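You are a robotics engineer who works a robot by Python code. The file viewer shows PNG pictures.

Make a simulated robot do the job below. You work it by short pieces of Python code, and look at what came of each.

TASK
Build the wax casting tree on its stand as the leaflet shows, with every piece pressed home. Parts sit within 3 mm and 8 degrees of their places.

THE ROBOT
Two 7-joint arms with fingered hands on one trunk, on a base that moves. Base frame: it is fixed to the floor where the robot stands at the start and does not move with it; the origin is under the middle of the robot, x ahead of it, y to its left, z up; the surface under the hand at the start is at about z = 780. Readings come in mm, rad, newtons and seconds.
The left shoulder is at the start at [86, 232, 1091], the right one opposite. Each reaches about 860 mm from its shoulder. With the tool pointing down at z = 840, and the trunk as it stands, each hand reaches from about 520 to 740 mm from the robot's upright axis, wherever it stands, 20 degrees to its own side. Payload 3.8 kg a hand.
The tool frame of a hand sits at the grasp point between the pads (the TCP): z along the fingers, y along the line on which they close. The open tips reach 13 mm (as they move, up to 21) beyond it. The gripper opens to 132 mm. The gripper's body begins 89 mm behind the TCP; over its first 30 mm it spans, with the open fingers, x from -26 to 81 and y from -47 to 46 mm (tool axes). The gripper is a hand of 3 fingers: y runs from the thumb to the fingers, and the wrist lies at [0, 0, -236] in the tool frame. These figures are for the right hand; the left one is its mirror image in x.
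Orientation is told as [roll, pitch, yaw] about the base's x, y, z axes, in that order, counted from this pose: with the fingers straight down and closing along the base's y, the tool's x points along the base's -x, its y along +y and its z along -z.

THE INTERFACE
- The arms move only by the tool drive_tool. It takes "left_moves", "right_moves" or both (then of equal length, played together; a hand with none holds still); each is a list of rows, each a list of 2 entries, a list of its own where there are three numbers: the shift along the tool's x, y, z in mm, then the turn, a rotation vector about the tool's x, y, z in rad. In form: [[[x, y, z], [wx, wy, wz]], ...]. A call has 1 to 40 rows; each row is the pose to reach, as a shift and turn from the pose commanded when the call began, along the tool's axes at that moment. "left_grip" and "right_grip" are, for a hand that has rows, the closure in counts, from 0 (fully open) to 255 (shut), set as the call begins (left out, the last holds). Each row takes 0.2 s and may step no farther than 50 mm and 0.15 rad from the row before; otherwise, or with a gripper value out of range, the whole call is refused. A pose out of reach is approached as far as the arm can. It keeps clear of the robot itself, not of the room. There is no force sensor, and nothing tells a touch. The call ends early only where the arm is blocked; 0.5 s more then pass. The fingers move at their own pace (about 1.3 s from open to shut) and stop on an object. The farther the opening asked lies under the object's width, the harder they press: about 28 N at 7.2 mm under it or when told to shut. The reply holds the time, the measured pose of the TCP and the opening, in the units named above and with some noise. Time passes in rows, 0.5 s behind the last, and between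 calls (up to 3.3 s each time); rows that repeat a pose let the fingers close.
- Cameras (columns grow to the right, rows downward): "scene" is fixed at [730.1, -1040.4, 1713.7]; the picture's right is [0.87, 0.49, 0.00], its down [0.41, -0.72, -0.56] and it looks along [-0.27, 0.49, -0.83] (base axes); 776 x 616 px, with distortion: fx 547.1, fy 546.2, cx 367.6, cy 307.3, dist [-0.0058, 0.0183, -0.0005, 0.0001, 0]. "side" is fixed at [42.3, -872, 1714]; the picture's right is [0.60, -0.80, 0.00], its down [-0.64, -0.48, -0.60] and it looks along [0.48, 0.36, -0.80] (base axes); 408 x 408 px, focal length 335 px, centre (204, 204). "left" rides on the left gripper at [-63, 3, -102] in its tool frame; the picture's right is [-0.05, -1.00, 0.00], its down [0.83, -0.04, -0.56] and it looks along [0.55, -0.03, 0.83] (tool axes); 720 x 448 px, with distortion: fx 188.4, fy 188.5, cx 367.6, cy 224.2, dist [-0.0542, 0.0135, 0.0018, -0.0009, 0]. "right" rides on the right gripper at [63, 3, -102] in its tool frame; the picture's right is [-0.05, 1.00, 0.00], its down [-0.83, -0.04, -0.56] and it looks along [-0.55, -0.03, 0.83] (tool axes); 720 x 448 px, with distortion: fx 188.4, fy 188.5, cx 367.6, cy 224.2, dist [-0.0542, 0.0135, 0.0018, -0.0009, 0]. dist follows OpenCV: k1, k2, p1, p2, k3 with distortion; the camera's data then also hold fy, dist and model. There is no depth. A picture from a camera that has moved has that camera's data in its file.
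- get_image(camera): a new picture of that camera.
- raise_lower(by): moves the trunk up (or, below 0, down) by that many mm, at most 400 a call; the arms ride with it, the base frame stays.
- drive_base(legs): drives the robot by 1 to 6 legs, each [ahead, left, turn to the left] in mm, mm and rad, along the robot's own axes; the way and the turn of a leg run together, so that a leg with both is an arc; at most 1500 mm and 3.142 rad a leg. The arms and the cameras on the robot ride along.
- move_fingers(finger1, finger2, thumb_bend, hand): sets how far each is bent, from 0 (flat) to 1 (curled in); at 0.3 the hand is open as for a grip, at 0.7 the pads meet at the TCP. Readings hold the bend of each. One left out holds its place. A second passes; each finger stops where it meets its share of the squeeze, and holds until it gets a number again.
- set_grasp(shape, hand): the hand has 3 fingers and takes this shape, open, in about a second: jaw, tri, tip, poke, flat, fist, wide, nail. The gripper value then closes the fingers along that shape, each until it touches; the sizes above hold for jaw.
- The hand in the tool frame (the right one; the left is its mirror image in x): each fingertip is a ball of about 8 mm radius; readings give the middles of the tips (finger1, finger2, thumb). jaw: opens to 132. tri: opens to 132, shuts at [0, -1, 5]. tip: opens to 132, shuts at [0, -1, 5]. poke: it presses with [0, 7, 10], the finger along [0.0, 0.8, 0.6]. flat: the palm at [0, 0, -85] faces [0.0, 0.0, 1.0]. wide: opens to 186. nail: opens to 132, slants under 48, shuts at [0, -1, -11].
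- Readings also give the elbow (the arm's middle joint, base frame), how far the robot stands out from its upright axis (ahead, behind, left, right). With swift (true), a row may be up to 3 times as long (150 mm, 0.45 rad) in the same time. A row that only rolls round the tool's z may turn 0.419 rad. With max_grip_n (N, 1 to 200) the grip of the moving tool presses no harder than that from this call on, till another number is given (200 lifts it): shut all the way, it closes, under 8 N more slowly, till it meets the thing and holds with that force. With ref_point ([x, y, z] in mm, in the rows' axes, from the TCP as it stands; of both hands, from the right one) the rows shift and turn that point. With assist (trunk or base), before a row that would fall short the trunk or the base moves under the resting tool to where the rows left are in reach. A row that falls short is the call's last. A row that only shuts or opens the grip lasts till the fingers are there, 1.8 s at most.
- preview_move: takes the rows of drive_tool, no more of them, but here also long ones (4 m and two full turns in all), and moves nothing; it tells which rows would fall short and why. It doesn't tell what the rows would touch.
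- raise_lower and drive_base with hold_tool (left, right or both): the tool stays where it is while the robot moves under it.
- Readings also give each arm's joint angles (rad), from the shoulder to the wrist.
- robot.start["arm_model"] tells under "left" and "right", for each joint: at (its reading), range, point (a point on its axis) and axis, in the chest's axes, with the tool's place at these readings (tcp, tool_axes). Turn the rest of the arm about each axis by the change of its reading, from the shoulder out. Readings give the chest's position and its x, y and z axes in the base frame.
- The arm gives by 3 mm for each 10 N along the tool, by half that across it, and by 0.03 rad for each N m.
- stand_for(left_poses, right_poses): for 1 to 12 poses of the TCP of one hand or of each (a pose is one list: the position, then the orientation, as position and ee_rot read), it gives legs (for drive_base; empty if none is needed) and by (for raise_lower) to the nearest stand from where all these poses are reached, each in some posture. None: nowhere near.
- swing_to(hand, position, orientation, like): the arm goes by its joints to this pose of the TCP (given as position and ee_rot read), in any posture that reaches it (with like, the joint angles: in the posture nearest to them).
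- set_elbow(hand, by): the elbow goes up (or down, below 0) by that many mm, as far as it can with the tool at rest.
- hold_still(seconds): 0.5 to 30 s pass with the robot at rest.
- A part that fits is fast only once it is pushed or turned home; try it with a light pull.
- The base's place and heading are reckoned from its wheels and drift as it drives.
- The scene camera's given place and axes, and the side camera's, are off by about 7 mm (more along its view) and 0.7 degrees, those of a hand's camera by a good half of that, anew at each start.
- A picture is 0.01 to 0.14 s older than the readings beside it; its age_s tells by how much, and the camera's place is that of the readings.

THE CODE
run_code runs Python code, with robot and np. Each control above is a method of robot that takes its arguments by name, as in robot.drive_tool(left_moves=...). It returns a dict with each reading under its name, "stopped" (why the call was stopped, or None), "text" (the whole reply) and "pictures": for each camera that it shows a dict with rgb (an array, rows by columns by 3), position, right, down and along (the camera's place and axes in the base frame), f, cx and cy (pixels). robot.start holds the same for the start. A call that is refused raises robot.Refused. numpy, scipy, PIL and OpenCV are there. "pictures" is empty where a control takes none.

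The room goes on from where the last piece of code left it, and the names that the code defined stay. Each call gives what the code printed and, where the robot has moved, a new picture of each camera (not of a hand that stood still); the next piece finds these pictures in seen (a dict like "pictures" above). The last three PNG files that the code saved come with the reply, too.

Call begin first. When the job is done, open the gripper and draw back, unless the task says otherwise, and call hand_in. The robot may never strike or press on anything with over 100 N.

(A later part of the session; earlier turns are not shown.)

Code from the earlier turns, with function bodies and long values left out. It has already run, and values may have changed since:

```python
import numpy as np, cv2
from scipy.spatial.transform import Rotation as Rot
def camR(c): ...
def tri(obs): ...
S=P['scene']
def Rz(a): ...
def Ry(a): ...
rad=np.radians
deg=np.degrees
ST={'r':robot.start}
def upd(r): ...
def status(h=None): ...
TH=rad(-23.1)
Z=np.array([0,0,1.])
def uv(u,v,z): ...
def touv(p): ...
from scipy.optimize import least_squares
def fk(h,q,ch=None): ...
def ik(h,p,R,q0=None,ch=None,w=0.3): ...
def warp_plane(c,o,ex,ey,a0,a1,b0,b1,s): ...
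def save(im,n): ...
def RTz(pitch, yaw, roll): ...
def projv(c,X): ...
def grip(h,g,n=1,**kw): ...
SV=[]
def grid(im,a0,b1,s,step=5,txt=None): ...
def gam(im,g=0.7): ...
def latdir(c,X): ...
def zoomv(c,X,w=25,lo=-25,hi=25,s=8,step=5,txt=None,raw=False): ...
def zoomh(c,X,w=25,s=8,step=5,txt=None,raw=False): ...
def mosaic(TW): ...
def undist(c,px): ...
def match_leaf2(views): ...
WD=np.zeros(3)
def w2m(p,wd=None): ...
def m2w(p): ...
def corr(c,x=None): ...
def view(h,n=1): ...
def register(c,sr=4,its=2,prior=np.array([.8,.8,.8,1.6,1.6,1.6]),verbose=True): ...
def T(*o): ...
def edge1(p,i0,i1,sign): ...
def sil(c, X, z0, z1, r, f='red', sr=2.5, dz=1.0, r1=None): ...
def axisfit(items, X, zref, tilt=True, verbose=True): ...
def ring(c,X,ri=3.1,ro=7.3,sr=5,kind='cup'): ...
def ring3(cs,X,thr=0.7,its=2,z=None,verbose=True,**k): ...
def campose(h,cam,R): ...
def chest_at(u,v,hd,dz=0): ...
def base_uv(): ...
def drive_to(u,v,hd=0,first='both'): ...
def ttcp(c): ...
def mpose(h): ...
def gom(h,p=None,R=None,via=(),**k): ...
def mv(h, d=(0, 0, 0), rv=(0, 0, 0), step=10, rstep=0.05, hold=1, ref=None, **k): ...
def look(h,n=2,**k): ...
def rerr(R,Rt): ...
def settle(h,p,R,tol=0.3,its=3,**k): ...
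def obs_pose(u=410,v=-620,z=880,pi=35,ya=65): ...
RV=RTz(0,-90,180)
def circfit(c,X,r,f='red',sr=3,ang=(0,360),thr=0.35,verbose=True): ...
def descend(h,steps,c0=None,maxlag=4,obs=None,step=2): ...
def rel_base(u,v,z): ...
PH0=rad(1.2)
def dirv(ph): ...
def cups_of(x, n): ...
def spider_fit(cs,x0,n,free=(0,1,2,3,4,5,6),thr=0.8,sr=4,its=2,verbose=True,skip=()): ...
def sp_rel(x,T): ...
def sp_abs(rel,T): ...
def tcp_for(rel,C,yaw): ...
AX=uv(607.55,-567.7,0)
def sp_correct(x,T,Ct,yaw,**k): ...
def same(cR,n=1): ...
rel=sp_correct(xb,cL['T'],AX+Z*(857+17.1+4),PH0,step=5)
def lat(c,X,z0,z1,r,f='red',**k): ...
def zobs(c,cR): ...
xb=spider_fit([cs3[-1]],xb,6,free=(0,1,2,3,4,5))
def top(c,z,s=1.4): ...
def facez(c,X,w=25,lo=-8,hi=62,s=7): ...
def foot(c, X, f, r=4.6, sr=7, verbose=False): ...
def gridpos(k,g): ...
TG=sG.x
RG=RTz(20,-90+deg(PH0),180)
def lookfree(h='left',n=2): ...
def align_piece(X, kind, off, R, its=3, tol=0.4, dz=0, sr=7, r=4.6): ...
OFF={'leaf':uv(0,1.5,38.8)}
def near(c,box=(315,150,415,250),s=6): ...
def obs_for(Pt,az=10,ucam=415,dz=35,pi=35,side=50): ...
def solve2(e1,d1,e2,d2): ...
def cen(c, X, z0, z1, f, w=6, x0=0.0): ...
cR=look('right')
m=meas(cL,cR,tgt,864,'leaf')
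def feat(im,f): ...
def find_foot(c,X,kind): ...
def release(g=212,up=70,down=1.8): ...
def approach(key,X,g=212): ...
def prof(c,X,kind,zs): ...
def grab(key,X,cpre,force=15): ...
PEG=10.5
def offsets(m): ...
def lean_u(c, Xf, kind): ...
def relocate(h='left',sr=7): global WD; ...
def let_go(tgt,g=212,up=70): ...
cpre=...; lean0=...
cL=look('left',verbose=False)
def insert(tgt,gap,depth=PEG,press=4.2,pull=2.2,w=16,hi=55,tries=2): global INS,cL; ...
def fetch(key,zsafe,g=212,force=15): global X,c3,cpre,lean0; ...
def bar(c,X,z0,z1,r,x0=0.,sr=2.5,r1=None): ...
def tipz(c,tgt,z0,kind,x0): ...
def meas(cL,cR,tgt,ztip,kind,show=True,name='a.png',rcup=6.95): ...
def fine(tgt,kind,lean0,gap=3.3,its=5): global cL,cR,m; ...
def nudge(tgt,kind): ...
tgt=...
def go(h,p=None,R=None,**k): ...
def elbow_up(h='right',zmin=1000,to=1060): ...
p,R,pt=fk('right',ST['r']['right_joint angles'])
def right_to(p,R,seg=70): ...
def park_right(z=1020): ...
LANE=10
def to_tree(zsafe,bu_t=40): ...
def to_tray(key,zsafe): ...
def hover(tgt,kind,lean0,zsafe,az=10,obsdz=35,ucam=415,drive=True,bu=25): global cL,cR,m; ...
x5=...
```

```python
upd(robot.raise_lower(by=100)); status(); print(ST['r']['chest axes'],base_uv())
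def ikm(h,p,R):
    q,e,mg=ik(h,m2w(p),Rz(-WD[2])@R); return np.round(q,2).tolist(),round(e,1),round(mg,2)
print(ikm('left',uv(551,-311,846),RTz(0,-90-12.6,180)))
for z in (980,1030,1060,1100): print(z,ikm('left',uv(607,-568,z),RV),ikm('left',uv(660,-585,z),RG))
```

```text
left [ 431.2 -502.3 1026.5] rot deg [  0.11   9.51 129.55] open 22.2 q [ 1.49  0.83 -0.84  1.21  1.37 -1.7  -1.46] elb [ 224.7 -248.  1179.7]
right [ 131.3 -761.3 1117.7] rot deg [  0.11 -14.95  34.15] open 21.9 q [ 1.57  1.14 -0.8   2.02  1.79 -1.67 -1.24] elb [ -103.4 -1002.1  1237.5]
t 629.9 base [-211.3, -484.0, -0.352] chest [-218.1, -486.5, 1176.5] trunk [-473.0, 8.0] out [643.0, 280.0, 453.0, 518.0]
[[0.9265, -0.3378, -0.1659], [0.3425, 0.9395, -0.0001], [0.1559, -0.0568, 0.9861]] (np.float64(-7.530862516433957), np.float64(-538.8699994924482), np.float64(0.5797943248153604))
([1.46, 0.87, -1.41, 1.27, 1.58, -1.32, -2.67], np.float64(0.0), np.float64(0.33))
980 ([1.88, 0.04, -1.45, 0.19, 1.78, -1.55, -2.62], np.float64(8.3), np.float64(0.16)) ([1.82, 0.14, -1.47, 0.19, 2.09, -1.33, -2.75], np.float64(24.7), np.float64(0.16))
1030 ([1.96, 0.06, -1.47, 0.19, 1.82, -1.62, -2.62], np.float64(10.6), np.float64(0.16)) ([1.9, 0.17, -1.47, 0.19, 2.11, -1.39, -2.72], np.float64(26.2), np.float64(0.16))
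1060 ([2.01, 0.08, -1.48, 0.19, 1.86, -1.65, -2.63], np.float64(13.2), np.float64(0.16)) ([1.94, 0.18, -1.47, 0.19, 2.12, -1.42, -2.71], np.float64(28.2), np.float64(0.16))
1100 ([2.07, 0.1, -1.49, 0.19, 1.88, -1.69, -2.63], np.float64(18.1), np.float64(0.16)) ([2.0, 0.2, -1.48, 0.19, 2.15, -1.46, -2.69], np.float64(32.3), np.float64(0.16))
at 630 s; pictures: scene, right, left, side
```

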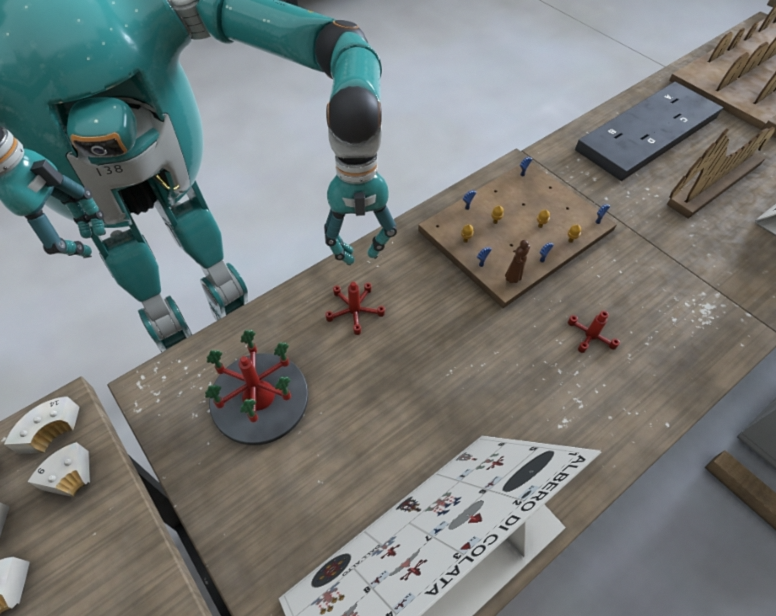

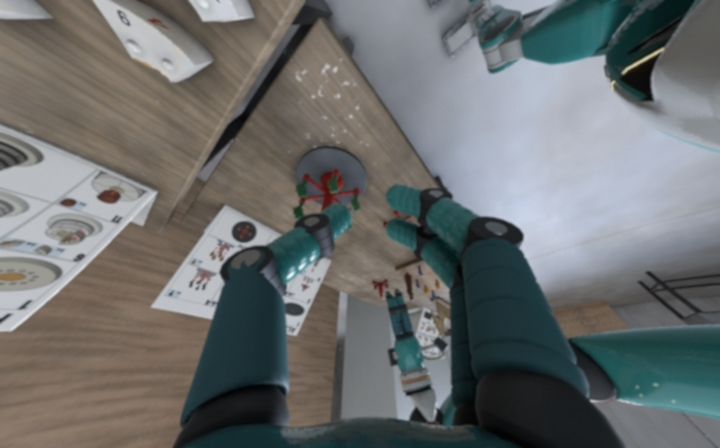

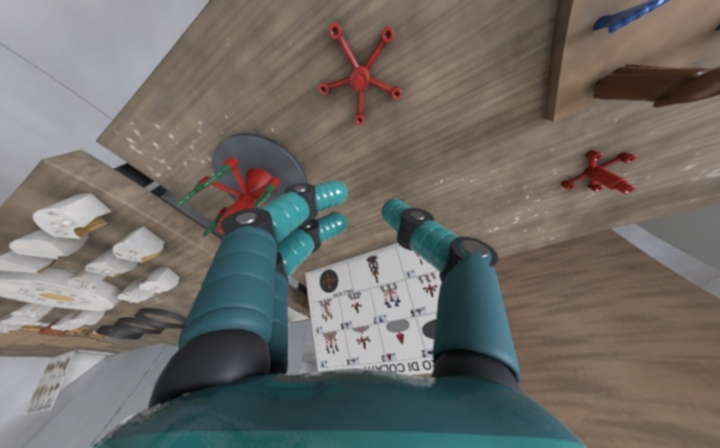

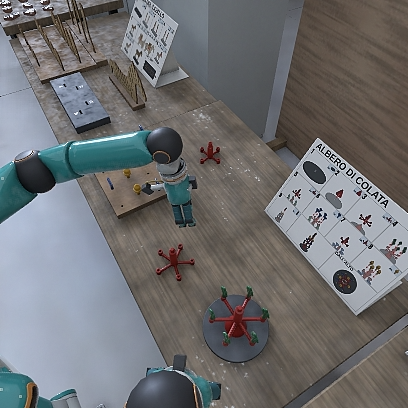

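```python
DU=60
def park_right(z=None): right_to(rel_base(415-DU,-140,z or 1020+DU*1.5),RTz(15,55,0))
park_right(); drive_to(95,-540)
def grab_spider(x,n,R,ztcp,rtr=1.2,force=20):
    global rel,xb
    C=uv(*x[:3]); grip('left',165); tp=C*[1,1,0]-R[:,1]*rtr+Z*ztcp
    gom('left',tp+Z*60,R,step=25,hold=2); c=relocate(); c=settle('left',tp+Z*55,R,its=2)
    xx=spider_fit([c],x,n,free=(0,1,3)); assert np.linalg.norm(xx[:2]-x[:2])<1.5 and not np.array_equal(xx,x)
    mv('left',-Z*55,step=15); c=settle('left',tp,R,its=3,tol=0.6); xa=spider_fit([c],x,n,free=(0,1,3)); assert np.linalg.norm(xa[:2]-x[:2])<1.5 and not np.array_equal(xa,x)
    r=grip('left',255,max_grip_n=force); r=upd(robot.hold_still(seconds=0.5)); print(r['left_opening'],r['left_fingertips'])
    c=look('left'); xb=spider_fit([c],x,n,free=(0,1,2,3,4,5))
    mv('left',Z*15,step=5); c=look('left'); print(touv(c['T'][0])); xb=spider_fit([c],xb+[0,0,15,0,0,0,0],n,free=(0,1,2,3,4,5)); rel=sp_rel(xb,c['T'])
x5[4:6]=0; x5[2]=798
grab_spider(x5,5,RTz(0,-90-8,180),846)
```

```text
base [  99.02 -538.71    1.04]
relocate: coarse [1.75 0.93] shift [ 1.58  0.04 -0.43] mrad [ 2.9  -1.42 -1.41] sd 0.13
 settle left err [-2.72  1.26 -5.63] deg [-0.07  0.05  0.05] sd 0.13
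 settle left err [-0.05 -0.04  0.28] deg [-0.07  0.07 -0.01] sd 0.13
spider [ 549.04 -311.69  798.  ] yaw -11.44 tilt [0. 0.] R 54.89 obs [(0, 0), (0, 1), (0, 2), (0, 3), (0, 4)] res 0.04 max 0.14
 settle left err [ 0.93 -0.26 -0.7 ] deg [-0.02  0.02 -0.01] sd 0.12
 settle left err [-0.28 -0.19  0.27] deg [-0.03  0.02 -0.02] sd 0.11
spider [ 548.96 -311.68  798.  ] yaw -11.54 tilt [0. 0.] R 54.89 obs [(0, 2), (0, 3)] res 0.02 max 0.04
13.9 [[-12.7, 15.1, 5.3], [11.5, 17.1, 4.9], [-0.1, -13.0, 5.2]]
reg left 203 8 med 0.36 dx [ 0.19  0.24 -0.18  0.9   0.9  -0.81] sd 0.12
too few cups 2
reg left 211 14 med 0.39 dx [-0.38 -0.51  0.82  1.67  1.13  0.5 ] sd 0.12
[ 550.79 -311.36  860.98]
too few cups 2
at 643 s; pictures: scene, right, left, side
```

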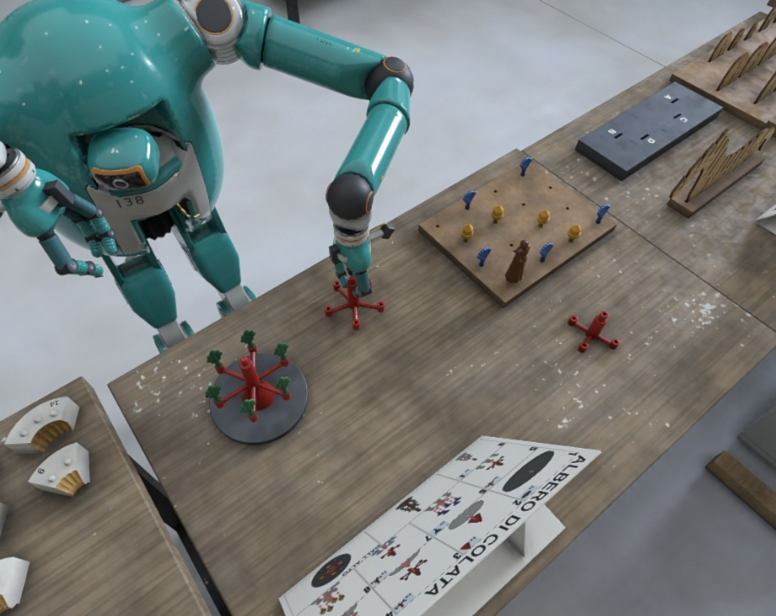

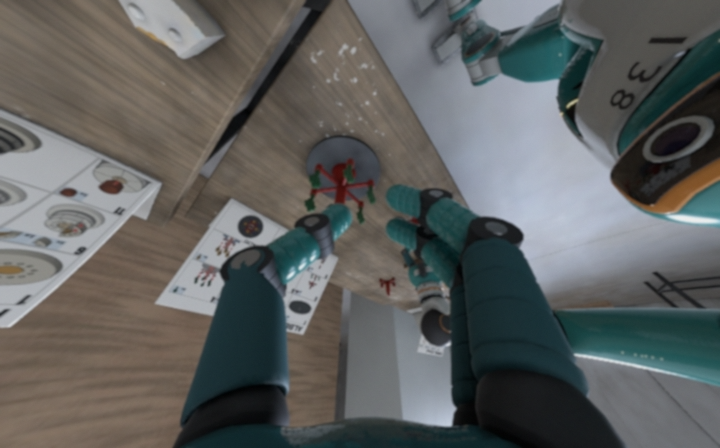

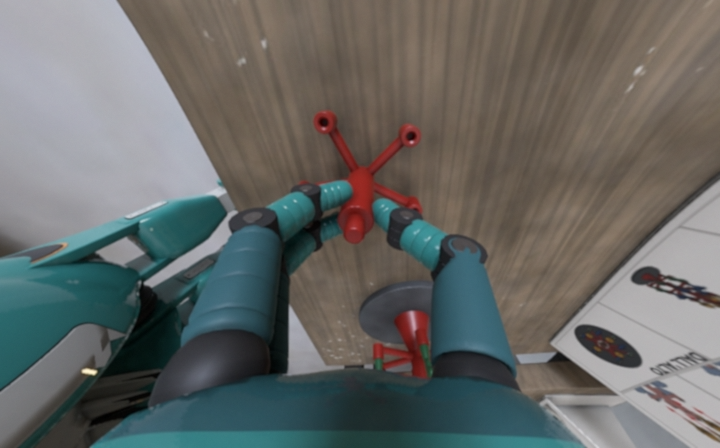

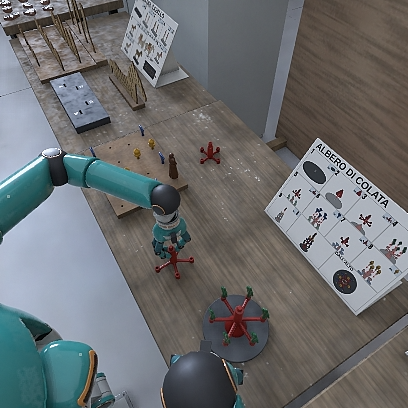

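```python
def spider_fit2(cups_views,sil_items,x0,n,its=2,thr=0.8):
    x=np.array(x0,float); cv_=[corr(c) for c in cups_views]
    for it in range(its):
        Cp,C,ax=cups_of(x,n); ob=[]
        for i,c in enumerate(cv_):
            for k in range(n):
                Y,q=ring(c,Cp[k],sr=4 if it==0 else 2.5)
                if q>thr: ob.append((i,k,projv(c,Y[None])[0]))
        so=[]
        for c,h0,h1,r in sil_items:
            Xm=C+ax*(h0+h1)/2; o,e=sil(c,Xm,C[2]+h0,C[2]+h1,r,sr=3.5 if it==0 else 2.2,dz=2)
            o=o[np.abs(o[:,2]-r)<1.0]
            if it==its-1: print('  sil',c['h'],h0,h1,len(o),'r %.2f'%(np.median(o[:,2]) if len(o) else 0))
            so+=[(z,Xm@e+m_,e) for z,m_,_,_ in o]
        def f(y):
            xx=np.r_[y,x[6]];Cp,C,ax=cups_of(xx,n)
            return np.r_[np.concatenate([projv(cv_[i],Cp[k][None])[0]-p for i,k,p in ob]),[((C+ax*(z-C[2])/ax[2])@e-v)*0.7 for z,v,e in so],(y[2]-x0[2])*0.1,(y[4:6]-x0[4:6])*1]
        s_=least_squares(f,x[:6],loss='soft_l1',f_scale=0.2,x_scale=[1,1,1,.02,.02,.02]); x[:6]=s_.x
    print('spider',x[:3],'yaw %.2f tilt'%deg(x[3]),deg(x[4:6]),'cups',[(i,k) for i,k,_ in ob],'nsil',len(so),'res %.2f max %.2f'%(np.median(np.abs(s_.fun)),np.abs(s_.fun).max()))
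    return x
c=look('left'); xb=spider_fit2([c],[(c,8,24,11),(c,50,58,11)],xb,5); rel=sp_rel(xb,c['T'])
Z2=843+72   # top face of the first tier's trunk
mv('left',Z*170,step=25)
tp,R=tcp_for(rel,AX+Z*(Z2+13.5+17.1+22),PH0); print(touv(tp),ikm('left',tp,R))
gom('left',tp+Z*15,R,step=20,hold=2); 
p,Ro=obs_for(AX+Z*(Z2+5),az=2,ucam=400,dz=32); print(ikm('right',p,Ro)); right_to(p,Ro)
cL=settle('left',tp,R,its=2); cR=look('right'); X=AX+Z*940
save(np.hstack([zoomv(cR,X,45,-55,75,6),zoomv(cL,X,45,-55,75,6)]),'a.png'); status('right')
```

```text
reg left 212 14 med 0.37 dx [-0.37 -0.49  0.81  1.69  1.08  0.46] sd 0.11
  sil left 8 24 0 r 0.00
  sil left 50 58 5 r 11.24
spider [ 547.87 -311.52  813.04] yaw -12.91 tilt [-1.35 -0.82] cups [(0, 2), (0, 3)] nsil 5 res 0.02 max 0.07
[ 611.28 -565.89 1015.46] ([1.92, 0.47, -1.46, 1.17, 1.85, -1.51, -1.97], np.float64(0.0), np.float64(0.5))
  short by [-2.51 -3.85 -0.76] 0.24528089599815847 
([1.42, 0.72, -1.4, 2.24, 0.78, -1.14, -0.52], np.float64(0.0), np.float64(0.28))
  short by [-2.67 -0.32  2.03] 0.25032186800844125 
  short by [ 0.87  2.97 -0.54] 0.07451754128744757 
 settle left err [  1.52   3.74 -14.01] deg [ 0.15  0.19 -0.13] sd 0.18
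 settle left err [ 0.61 -1.73 -1.51] deg [-0.15 -0.2  -0.12] sd 0.17
reg right 66 27 med 0.43 dx [-0.38  0.23 -0.22 -1.11  0.91 -0.87] sd 0.36
right [ 252.2 -609.2  904.3] rot deg [  0.   -35.07  31.28] open 21.9 q [ 1.21  0.67 -1.19  2.23  0.76 -1.29 -0.69] elb [  55.3 -964.3 1070.1]
t 652.5 base [-111.3, -521.7, -0.344] chest [-124.6, -522.5, 1177.7] trunk [-473.0, 9.0] out [571.0, 280.0, 311.0, 414.0]
at 653 s; pictures: scene, right, left, side, a.png
```

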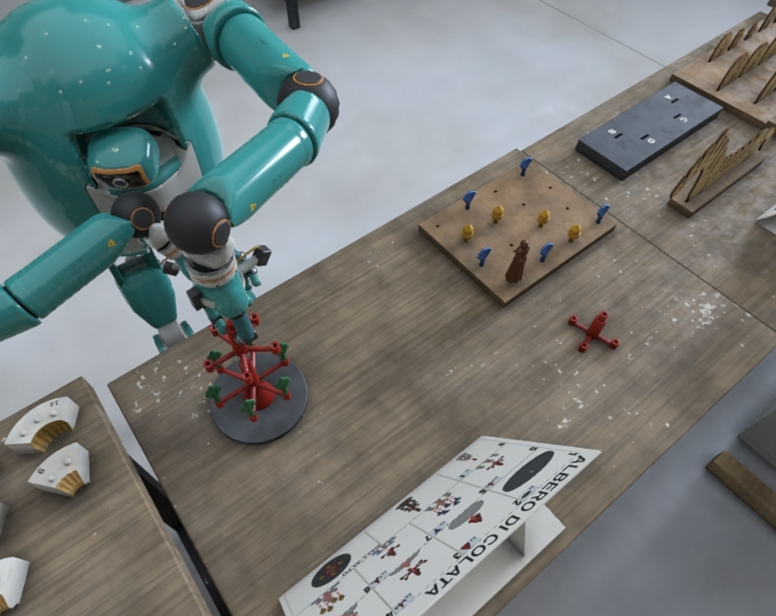

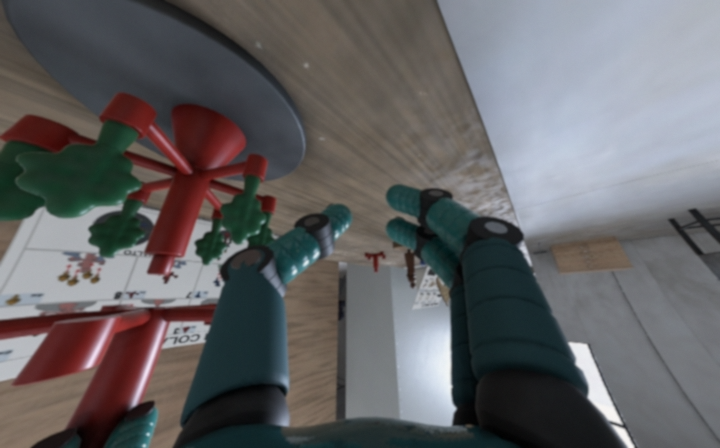

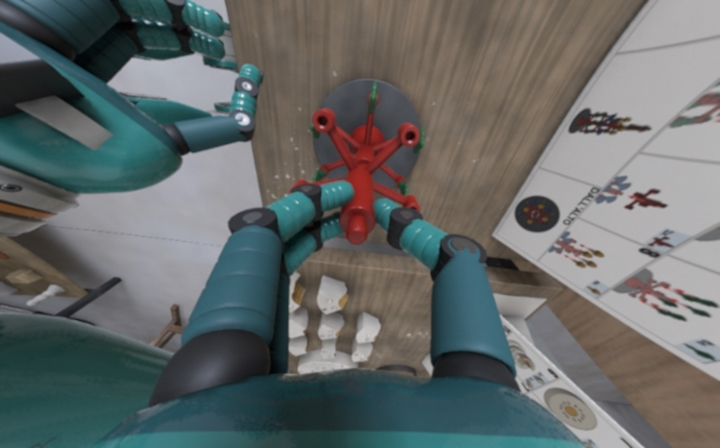

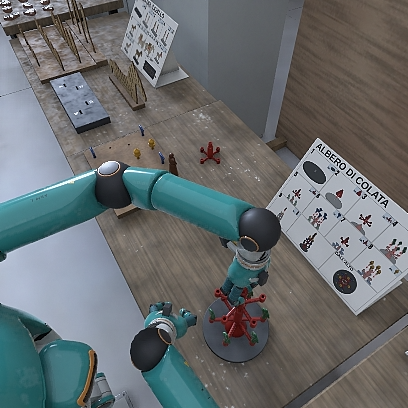

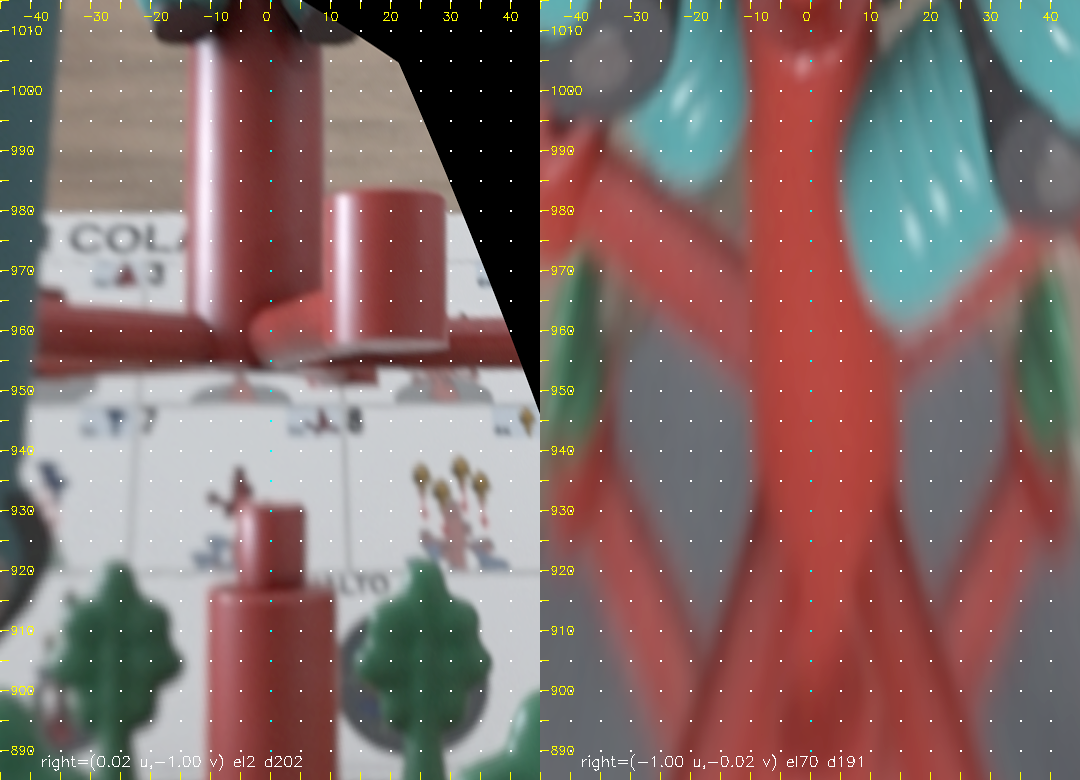

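```python
def anchor(cR,z0,z1,r=11.3):
    # shifts the watcher's pose sideways so that the standing trunk is on the known axis
    x,g=bar(cR,AX,z0,z1,r,sr=2.5); e,d=latdir(corr(cR),AX+Z*z0); c=dict(cR); c['dx']=cR['dx'].copy(); c['dx'][:3]+=camR(corr(cR)).T@(-e*x); print(' anchor %.2f'%x); return c
Z2=917
def fit_hover(n,zlo,hs=(14,32)):
    global cL,cR,xb,rel
    cL=look('left',verbose=False); cR=anchor(look('right',verbose=False),zlo-14,zlo-3)
    xb=spider_fit2([cL],[(cR,hs[0],hs[1],11.3),(cL,50,58,11.1),(cL,-12,-2,11.6)],sp_abs(rel,cL['T']),n); rel=sp_rel(xb,cL['T'])
fit_hover(5,Z2)
sp_correct(xb,cL['T'],AX+Z*(Z2+14+17.1+5),PH0,step=5); fit_hover(5,Z2)
for i in range(3):
    e=AX-uv(*xb[:3]); e[2]=0
    if np.linalg.norm(e)<0.45 and np.abs(deg(xb[4:6])).max()<0.7: break
    sp_correct(xb,cL['T'],AX+Z*(Z2+14+17.1+4.5),PH0,step=5); fit_hover(5,Z2)
save(np.hstack([zoomv(cR,X,45,-45,65,6),zoomv(cL,X,25,-25,85,6)]),'a.png')
```

```text
anchor 0.15
  sil right 14 32 10 r 11.30
  sil left 50 58 5 r 10.93
  sil left -12 -2 2 r 11.23
spider [ 605.59 -565.28  970.7 ] yaw 0.42 tilt [2.47 0.98] cups [(0, 2), (0, 3)] nsil 17 res 0.04 max 0.19
 move [ -0.04  -3.17 -17.42] [ 1.   -2.46  0.78]
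 anchor 0.10
  sil right 14 32 10 r 11.29
  sil left 50 58 5 r 11.05
  sil left -12 -2 2 r 11.25
spider [ 607.26 -567.85  952.2 ] yaw 1.31 tilt [-0.45  0.33] cups [(0, 2), (0, 3)] nsil 17 res 0.05 max 0.22
at 654 s; pictures: scene, left, side, a.png
```

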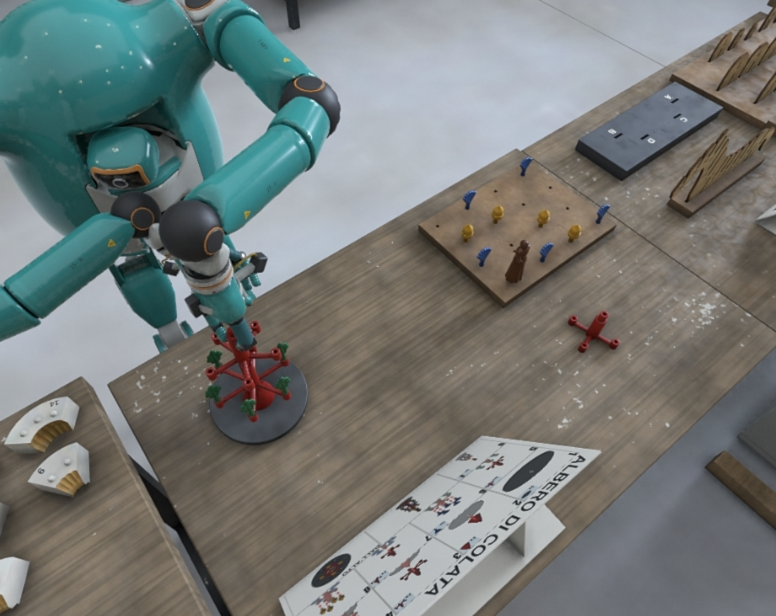

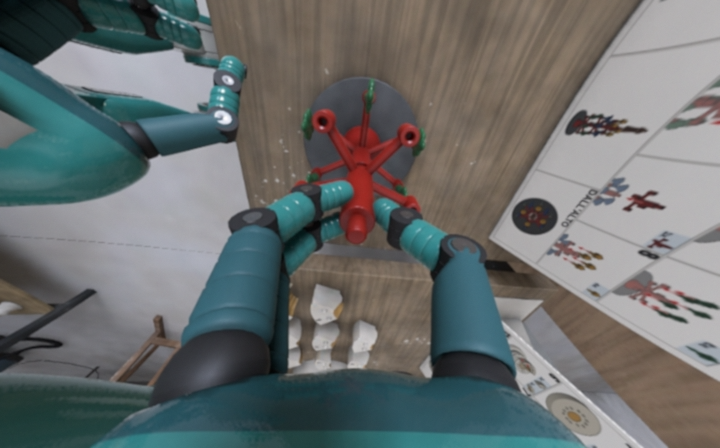

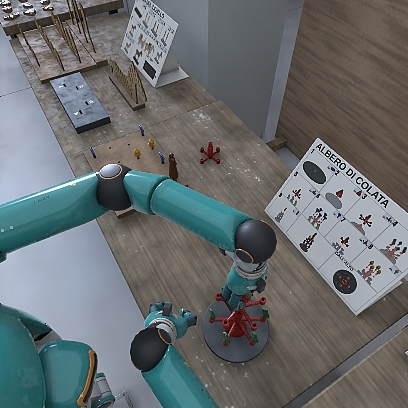

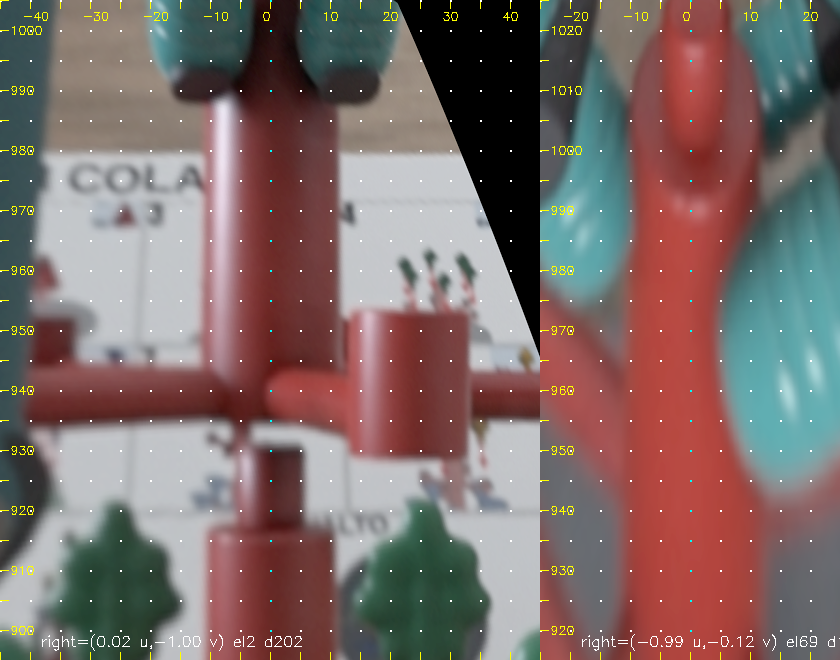

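```python
ok=insert(AX+Z*917,xb[2]-17.1-931,depth=14,press=5,w=40,hi=50)
if ok:
    c=look('left',verbose=False); xb=spider_fit2([c],[(c,50,58,11.1)],sp_abs(rel,c['T']),5)
    grip('left',160); mv('left',Z*50,step=15)
    gom('left',uv(607,-620,1045),RTz(0,-90,180),hold=2); c1=look('left')
    gom('left',uv(660,-590,1045),RTz(10,-30,180),hold=2); c2=look('left')
    gom('left',uv(610,-545,1040),RTz(20,-90,180),hold=2); c3=look('left')
    T2=spider_fit([c1,c2,c3],xb,5); cR=look('right')
    axisfit([sil(c,AX+Z*965,950,985,11) for c in (c3,cR)],AX,965)
    save(np.hstack([zoomv(cR,X,45,-45,75,6),zoomh(c1,AX+Z*935,90,4,step=10)]),'a.png')
```

```text
pressed: in 14.3 lag 5.5 free 0.4
pulled: in 13.1 lag -1.5
cmd:lag(du,dv) 5.3:-0.2(0.6,-0.7) 7.1:0.5(1.0,0.2) 10.6:0.3(0.4,-0.4) 16.6:0.4(1.1,0.4) 20.5:2.3(1.0,0.4) 22.7:4.6(0.7,0.4) 23.9:5.5(1.0,0.1) 18.3:0.8(0.7,0.5) 16.1:-1.0(1.0,0.3) OK
  sil left 50 58 5 r 10.95
spider [ 607.65 -567.96  934.85] yaw 0.74 tilt [0.21 0.89] cups [(0, 2), (0, 3)] nsil 5 res 0.01 max 0.03
reg left 257 26 med 0.34 dx [-1.41  0.33 -0.18  1.5   1.89  1.04] sd 0.20
reg left 297 71 med 0.31 dx [-0.58 -0.65 -0.59 -0.78  0.24 -1.09] sd 0.16
reg left 157 35 med 0.29 dx [-0.07  0.29  0.42  3.63  2.67  1.32] sd 0.23
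spider [ 607.46 -567.83  934.7 ] yaw 0.78 tilt [0.04 0.54] R 54.75 obs [(0, 0), (0, 1), (0, 2), (0, 3), (0, 4), (1, 0), (1, 1), (1, 2), (1, 4), (2, 1), (2, 2), (2, 3), (2, 4)] res 0.07 max 0.62
reg right 65 21 med 0.37 dx [-1.21  0.13  1.01 -0.36  0.67 -0.03] sd 0.36
  e=(-1.00,0.01) n36 mean 0.12 off 0.11 slope 0.1deg sd 0.06 r 10.85 g26
  e=(0.02,-1.00) n36 mean 0.20 off 0.20 slope -0.3deg sd 0.03 r 11.11 g30
axis [ 607.44 -567.9   965.  ] tilt deg [-0.08  0.32] res 0.03
at 674 s; pictures: scene, left, side, c.png, a.png
```

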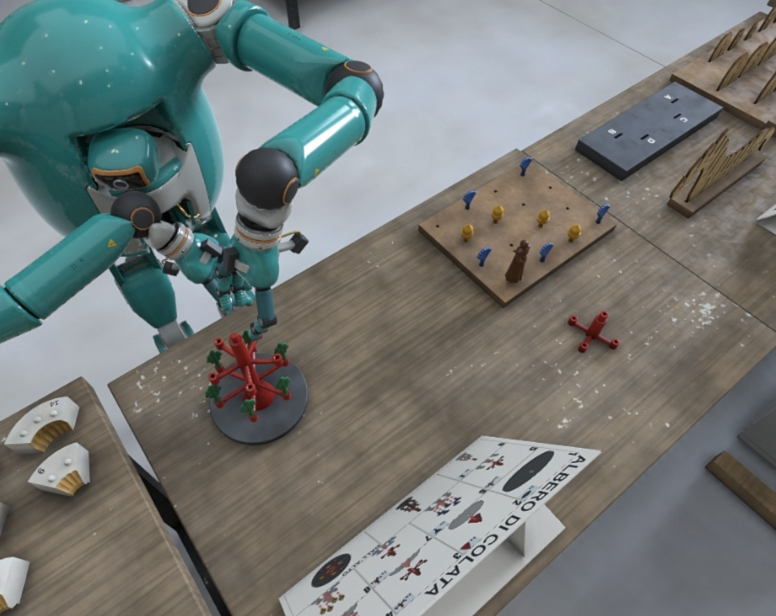

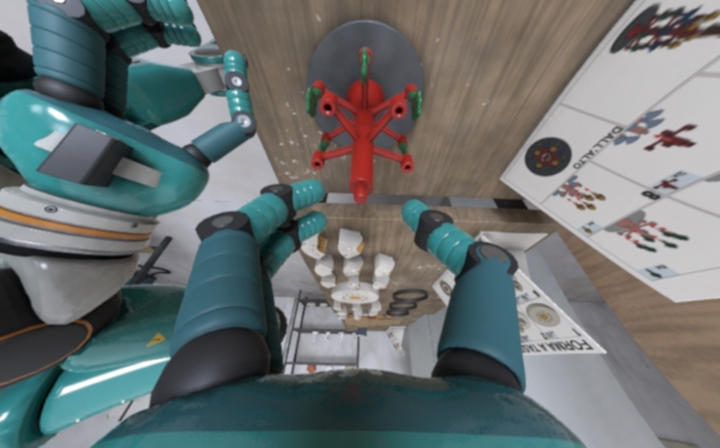

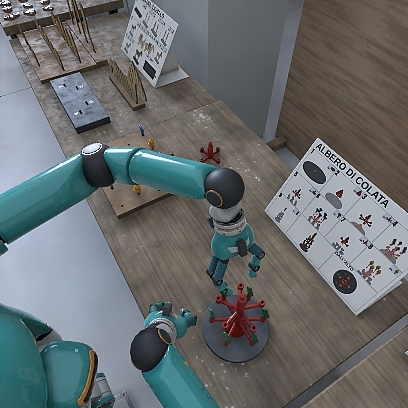

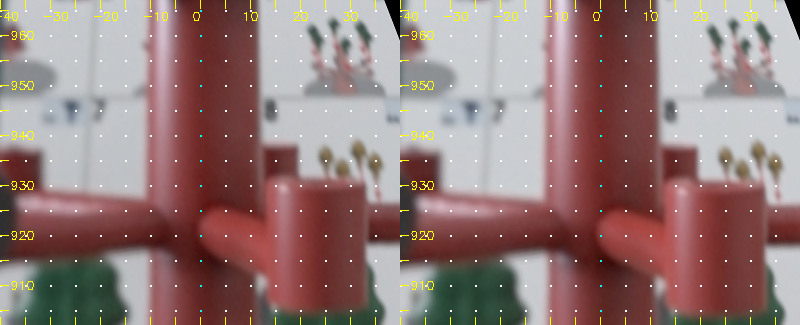

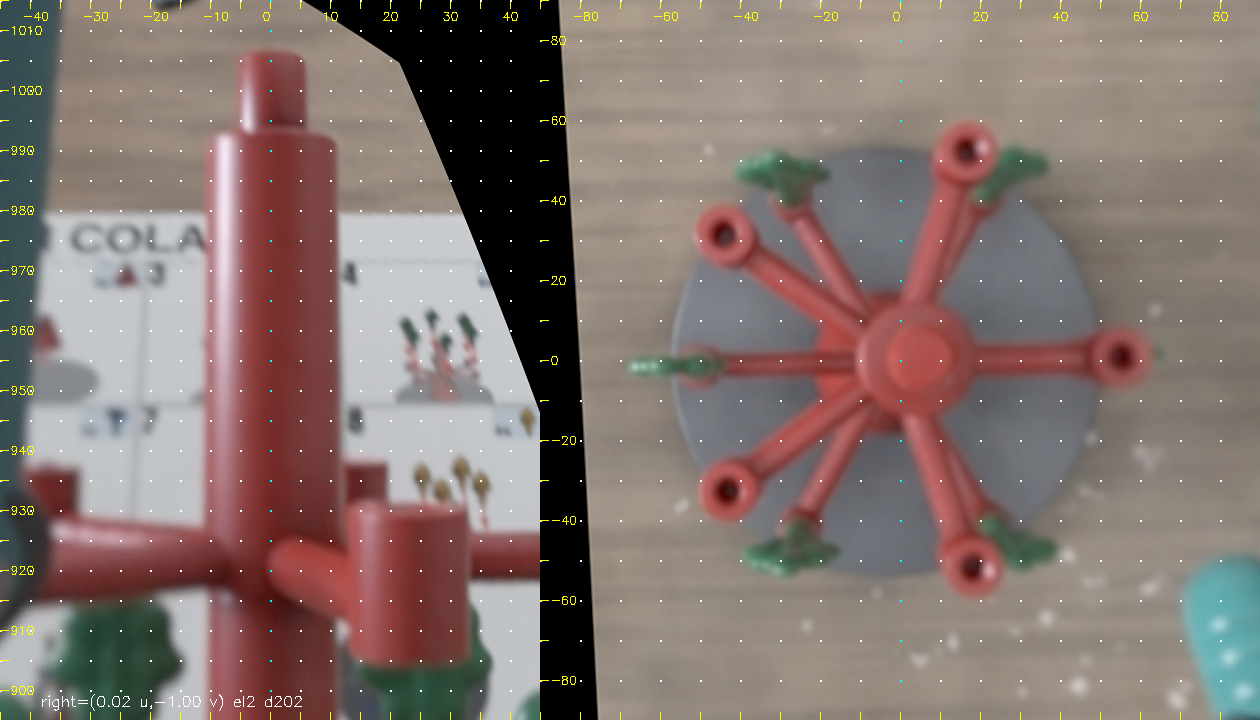

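```python
c=c3_leaf=INSL=None
cc=[k for k in (cpre,)][0]
grip('left',242); c=view('left',2); p,R=ttcp(c); print(ST['r']['left_fingertips'],ST['r']['left_opening'])
ims=[grid(gam(warp_plane(corr(c),p+R[:,0]*x0,R[:,1],-R[:,2],-70,70,-20,80,5)),-70,80,5,txt='x=%d'%x0) for x0 in (-12,0)]
save(np.hstack(ims),'a.png')
```

```text
[[-11.6, 11.8, 4.7], [11.6, 10.0, 4.3], [0.1, -11.8, 4.1]] 6.0
at 676 s; pictures: scene, left, side, a.png
```

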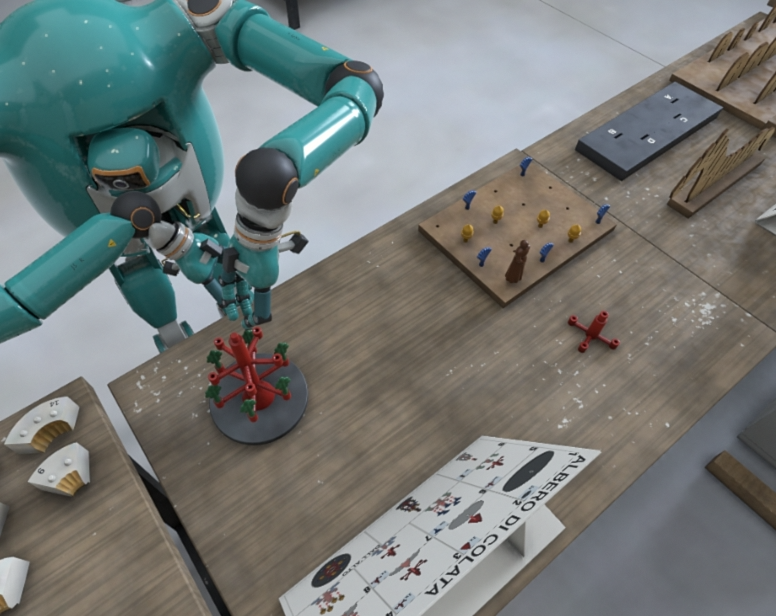

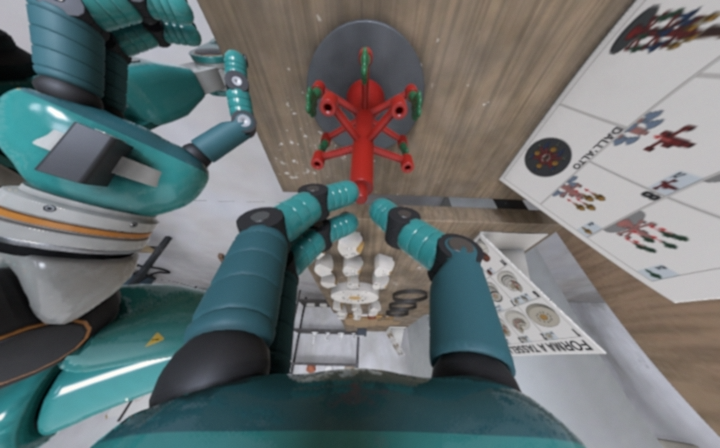

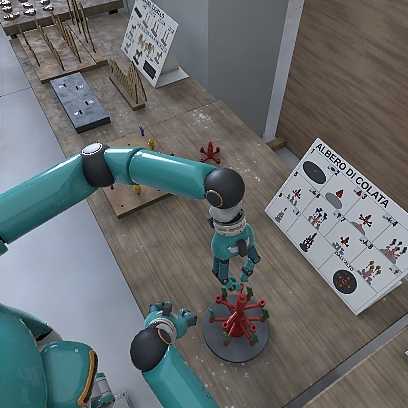

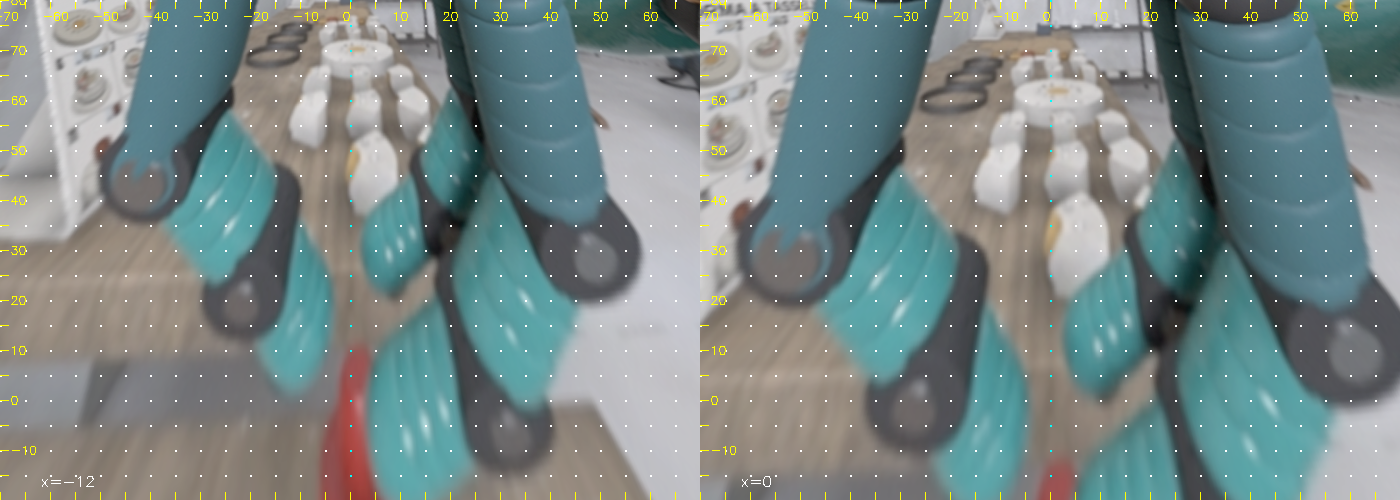

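```python
SIDE=[1]
def setpose(side,lean=20):
    global RG
    SIDE[0]=side; RG=RTz(lean,-90*side+deg(PH0),180); dv=side*4.5*np.sin(rad(lean))
    OFF['fan']=uv(0.2*side-1.5,dv,39.5); OFF['acorn']=uv(0,dv,32)
CUP2=cups_of(np.r_[607.46,-567.85,935,rad(0.8),0,0,54.8],5)[0]; print(np.array([touv(p) for p in CUP2]))
def chest_up(u,v):
    return uv(u-9,v,1177),Rz(TH)@Ry(rad(9.5))
setpose(-1)
q0=[1.9,0.5,-1.4,1.2,1.8,-1.7,1.0]
for bu,bv in[(100,-540),(100,-620),(80,-680)]:
    ch=chest_up(bu,bv); print(bu,bv)
    for k in(1,0,4):
        for dz in (0,105):
            q,e,mg=ik('left',CUP2[k]+OFF['fan']+Z*dz,RG,q0,ch); print('   ',k,dz,q,round(e,1),round(mg,2),touv(fk('left',q,ch)[2][3]))
    p,Ro=obs_for(CUP2[1],8,410); q,e,mg=ik('right',p,Ro,None,ch); print('   obs',q,round(mg,2))
    p,Ro=obs_for(CUP2[4],8,372); q,e,mg=ik('right',p,Ro,None,ch); print('   obs',q,round(mg,2))
ch=chest_up(70,-100); print(ik('left',gridpos('A2',TG)+OFF['fan'],RG,q0,ch))
```

```text
[[ 608.23 -622.64  935.  ]
 [ 659.81 -584.05  935.  ]
 [ 639.05 -523.07  935.  ]
 [ 574.63 -523.97  935.  ]
 [ 555.58 -585.51  935.  ]]
100 -540
    1 0 [ 1.92 -0.13 -1.53  0.19  1.61 -1.73  0.69] 9.8 0.16 [ 400.82 -488.6  1197.39]
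    1 105 [ 2.09 -0.07 -1.54  0.19  1.69 -1.86  0.65] 15.6 0.15 [ 396.3  -486.92 1252.9 ]
    0 0 [ 1.96 -0.14 -1.55  0.38  1.69 -1.78  0.89] 0.0 0.23 [ 398.02 -492.36 1206.49]
    0 105 [ 2.13 -0.16 -1.5   0.19  1.72 -1.93  0.75] 3.9 0.08 [ 377.65 -511.37 1253.36]
    4 0 [ 2.04  0.21 -1.7   1.13  1.91 -1.62  1.27] 0.0 0.38 [ 434.31 -403.71 1267.16]
    4 105 [ 2.22  0.25 -1.68  1.06  2.05 -1.75  1.17] 0.0 0.26 [ 413.36 -406.02 1327.52]
   obs [ 1.34  0.88 -1.27  2.3   0.92 -1.09 -0.78] 0.21
   obs [ 1.37  0.84 -1.33  2.41  0.83 -1.15 -0.63] 0.1
100 -620
    1 0 [ 1.93  0.25 -1.68  0.78  1.77 -1.67  0.89] 0.0 0.34 [ 446.41 -460.5  1235.69]
    1 105 [ 2.1   0.26 -1.71  0.67  1.88 -1.81  0.78] 0.0 0.2 [ 431.46 -473.58 1289.69]
    0 0 [ 1.99  0.26 -1.71  1.    1.85 -1.64  1.1 ] 0.0 0.37 [ 442.51 -463.22 1256.14]
    0 105 [ 2.17  0.29 -1.72  0.93  1.99 -1.77  1.  ] 0.0 0.24 [ 423.81 -469.88 1314.86]
    4 0 [ 2.03  0.46 -1.73  1.43  1.87 -1.56  1.3 ] 0.0 0.45 [ 444.02 -405.73 1287.7 ]
    4 105 [ 2.22  0.51 -1.72  1.37  2.03 -1.68  1.2 ] 0.0 0.33 [ 419.46 -405.88 1349.5 ]
   obs [ 1.51  0.63 -1.38  2.15  0.89 -1.09 -0.62] 0.37
   obs [ 1.56  0.59 -1.45  2.23  0.83 -1.14 -0.45] 0.28
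80 -680
    1 0 [ 1.9   0.39 -1.7   0.85  1.74 -1.64  0.83] 0.0 0.37 [ 433.29 -476.   1240.21]
    1 105 [ 2.07  0.4  -1.74  0.76  1.86 -1.77  0.72] 0.0 0.23 [ 419.21 -488.8  1295.82]
    0 0 [ 1.97  0.41 -1.73  1.11  1.82 -1.61  1.05] 0.0 0.4 [ 429.56 -474.39 1262.62]
    0 105 [ 2.15  0.44 -1.75  1.04  1.96 -1.73  0.95] 0.0 0.28 [ 410.57 -481.47 1322.28]
    4 0 [ 2.    0.61 -1.75  1.5   1.82 -1.55  1.23] 0.0 0.46 [ 422.8  -416.41 1289.34]
    4 105 [ 2.19  0.65 -1.75  1.44  1.98 -1.67  1.12] 0.0 0.34 [ 397.96 -418.51 1350.96]
   obs [ 1.57  0.46 -1.39  1.93  0.94 -1.07 -0.65] 0.58
   obs [ 1.62  0.42 -1.45  2.01  0.88 -1.1  -0.49] 0.5
(array([ 1.71,  0.71, -1.78,  1.8 ,  1.51, -1.42,  1.47]), np.float64(0.0010502464312843994), np.float64(0.5868895636497335))
at 676 s; pictures: none, as the robot has not moved
```

```python
LANE=70
def to_tree(zsafe,bu_t=100):
    p,R=mpose('left'); gom('left',p*[1,1,0]+Z*(p[2]+40),RG,step=20); gom('left',rel_base(480,70 if SIDE[0]>0 else 130,zsafe),RG,step=30)
    bu,bv,_=base_uv()
    if bu>LANE+25: drive_to(LANE,bv-40)
    drive_to(bu_t,-540 if SIDE[0]>0 else -660)
def to_tray(key,zsafe,X=None):
    X=gridpos(key,TG) if X is None else X; t=touv(X)
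    p,R=mpose('left'); gom('left',p*[1,1,0]+Z*zsafe,step=25)
    park_right()
    p,R=mpose('left'); hv=70 if SIDE[0]>0 else 130
    if Rot.from_matrix(R.T@RG).magnitude()>2: gom('left',rel_base(520,130,zsafe),RTz(10,0,180))
    gom('left',rel_base(480,hv,zsafe),RG)
    bu=float(np.clip(t[0]-530,LANE,140)); bv=t[1]-(70 if SIDE[0]>0 else 170); drive_to(LANE,bv)
    if bu>LANE+25: drive_to(bu,bv)
    return X
def hover(tgt,kind,lean0,zsafe,az=10,obsdz=35,ucam=415,drive=True,bu=100):
    global cL,cR,m
    if drive: to_tree(zsafe,bu)
    hov=tgt+OFF[kind]+Z*26
    gom('left',hov*[1,1,0]+Z*zsafe,RG,step=25,hold=1); relocate()
    p,Ro=obs_for(tgt,az,ucam,obsdz); q,e,mg=ik('right',m2w(p),Rz(-WD[2])@Ro); assert e<1 and q[3]<2.44,(q,e)
    right_to(p,Ro)
    gom('left',hov+Z*20,RG,step=15,hold=1); gom('left',hov,RG,step=10,hold=2)
    cL=look('left',verbose=False); cR=look('right',verbose=False)
    zt=cL['T'][0][2]-OFF[kind][2]-PEG+0.5; m=meas(cL,cR,tgt,zt,kind)
    ln=lean_u(cL,tgt*[1,1,0]+Z*(zt+PEG),kind)-lean0; print('lean %.1f deg'%deg(ln)); assert abs(deg(ln))<9
    d=solve2(m['eL'],m['dL'],m['eR'],m['dR']); assert np.linalg.norm(d)<8
    mv('left',d+Z*(tgt[2]+7-zt),np.cross(Z,-m['eL'])*ln,ref=tgt*[1,1,0]+Z*zt-d,step=5,hold=2)
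    fine(tgt,kind,lean0)
setpose(-1); X=to_tray('A2',1080); X,cpre=approach('A2',X); lean0=lean_u(cpre,X,'fan'); print(deg(lean0)); status('left')
save(np.hstack([near(cpre,(325,145,405,245),5),zoomv(cpre,X,20,-10,61.5,7)[:500]]),'a.png')
```

```text
short by [3.08 2.93 0.23] 0.19769137706101242 
  short by [-0.08  2.99 -2.  ] 0.24422911496179803 
base [  73.46 -125.26    0.97]
  short by [ 0.53 -1.53 -3.2 ] 0.09471898733070112 
expected [480.56  50.14 802.4 ] found [485.91  48.86 802.4 ]
 foot [485.99  47.46 802.4 ] q 0.98 err [ 4.08 -1.95 -3.49] [ 0.01 -0.01 -0.15]
 foot [487.84  47.71 802.4 ] q 0.98 err [ 0.27  0.42 -1.58] [-0.1   0.03  0.07]
 foot [486.43  47.52 802.4 ] q 0.98 err [0.85 0.81 0.4 ] [-0.06 -0.02 -0.11]
 foot [486.95  46.79 802.4 ] q 0.98 err [-0.26 -0.35  0.23] [-0.02 -0.09  0.01]
-2.5982969779188507
left [ 453.  -109.2  840.7] rot deg [  -0.06   20.   -109.43] open 22.0 q [ 1.67  0.75 -1.74  1.81  1.47 -1.44  1.42] elb [ 441.5   81.3 1199. ]
t 698.3 base [8.9, -126.0, -0.344] chest [-0.4, -122.1, 1177.8] trunk [-473.0, 8.0] out [473.0, 280.0, 409.0, 532.0]
at 698 s; pictures: scene, right, left, side, a.png
```

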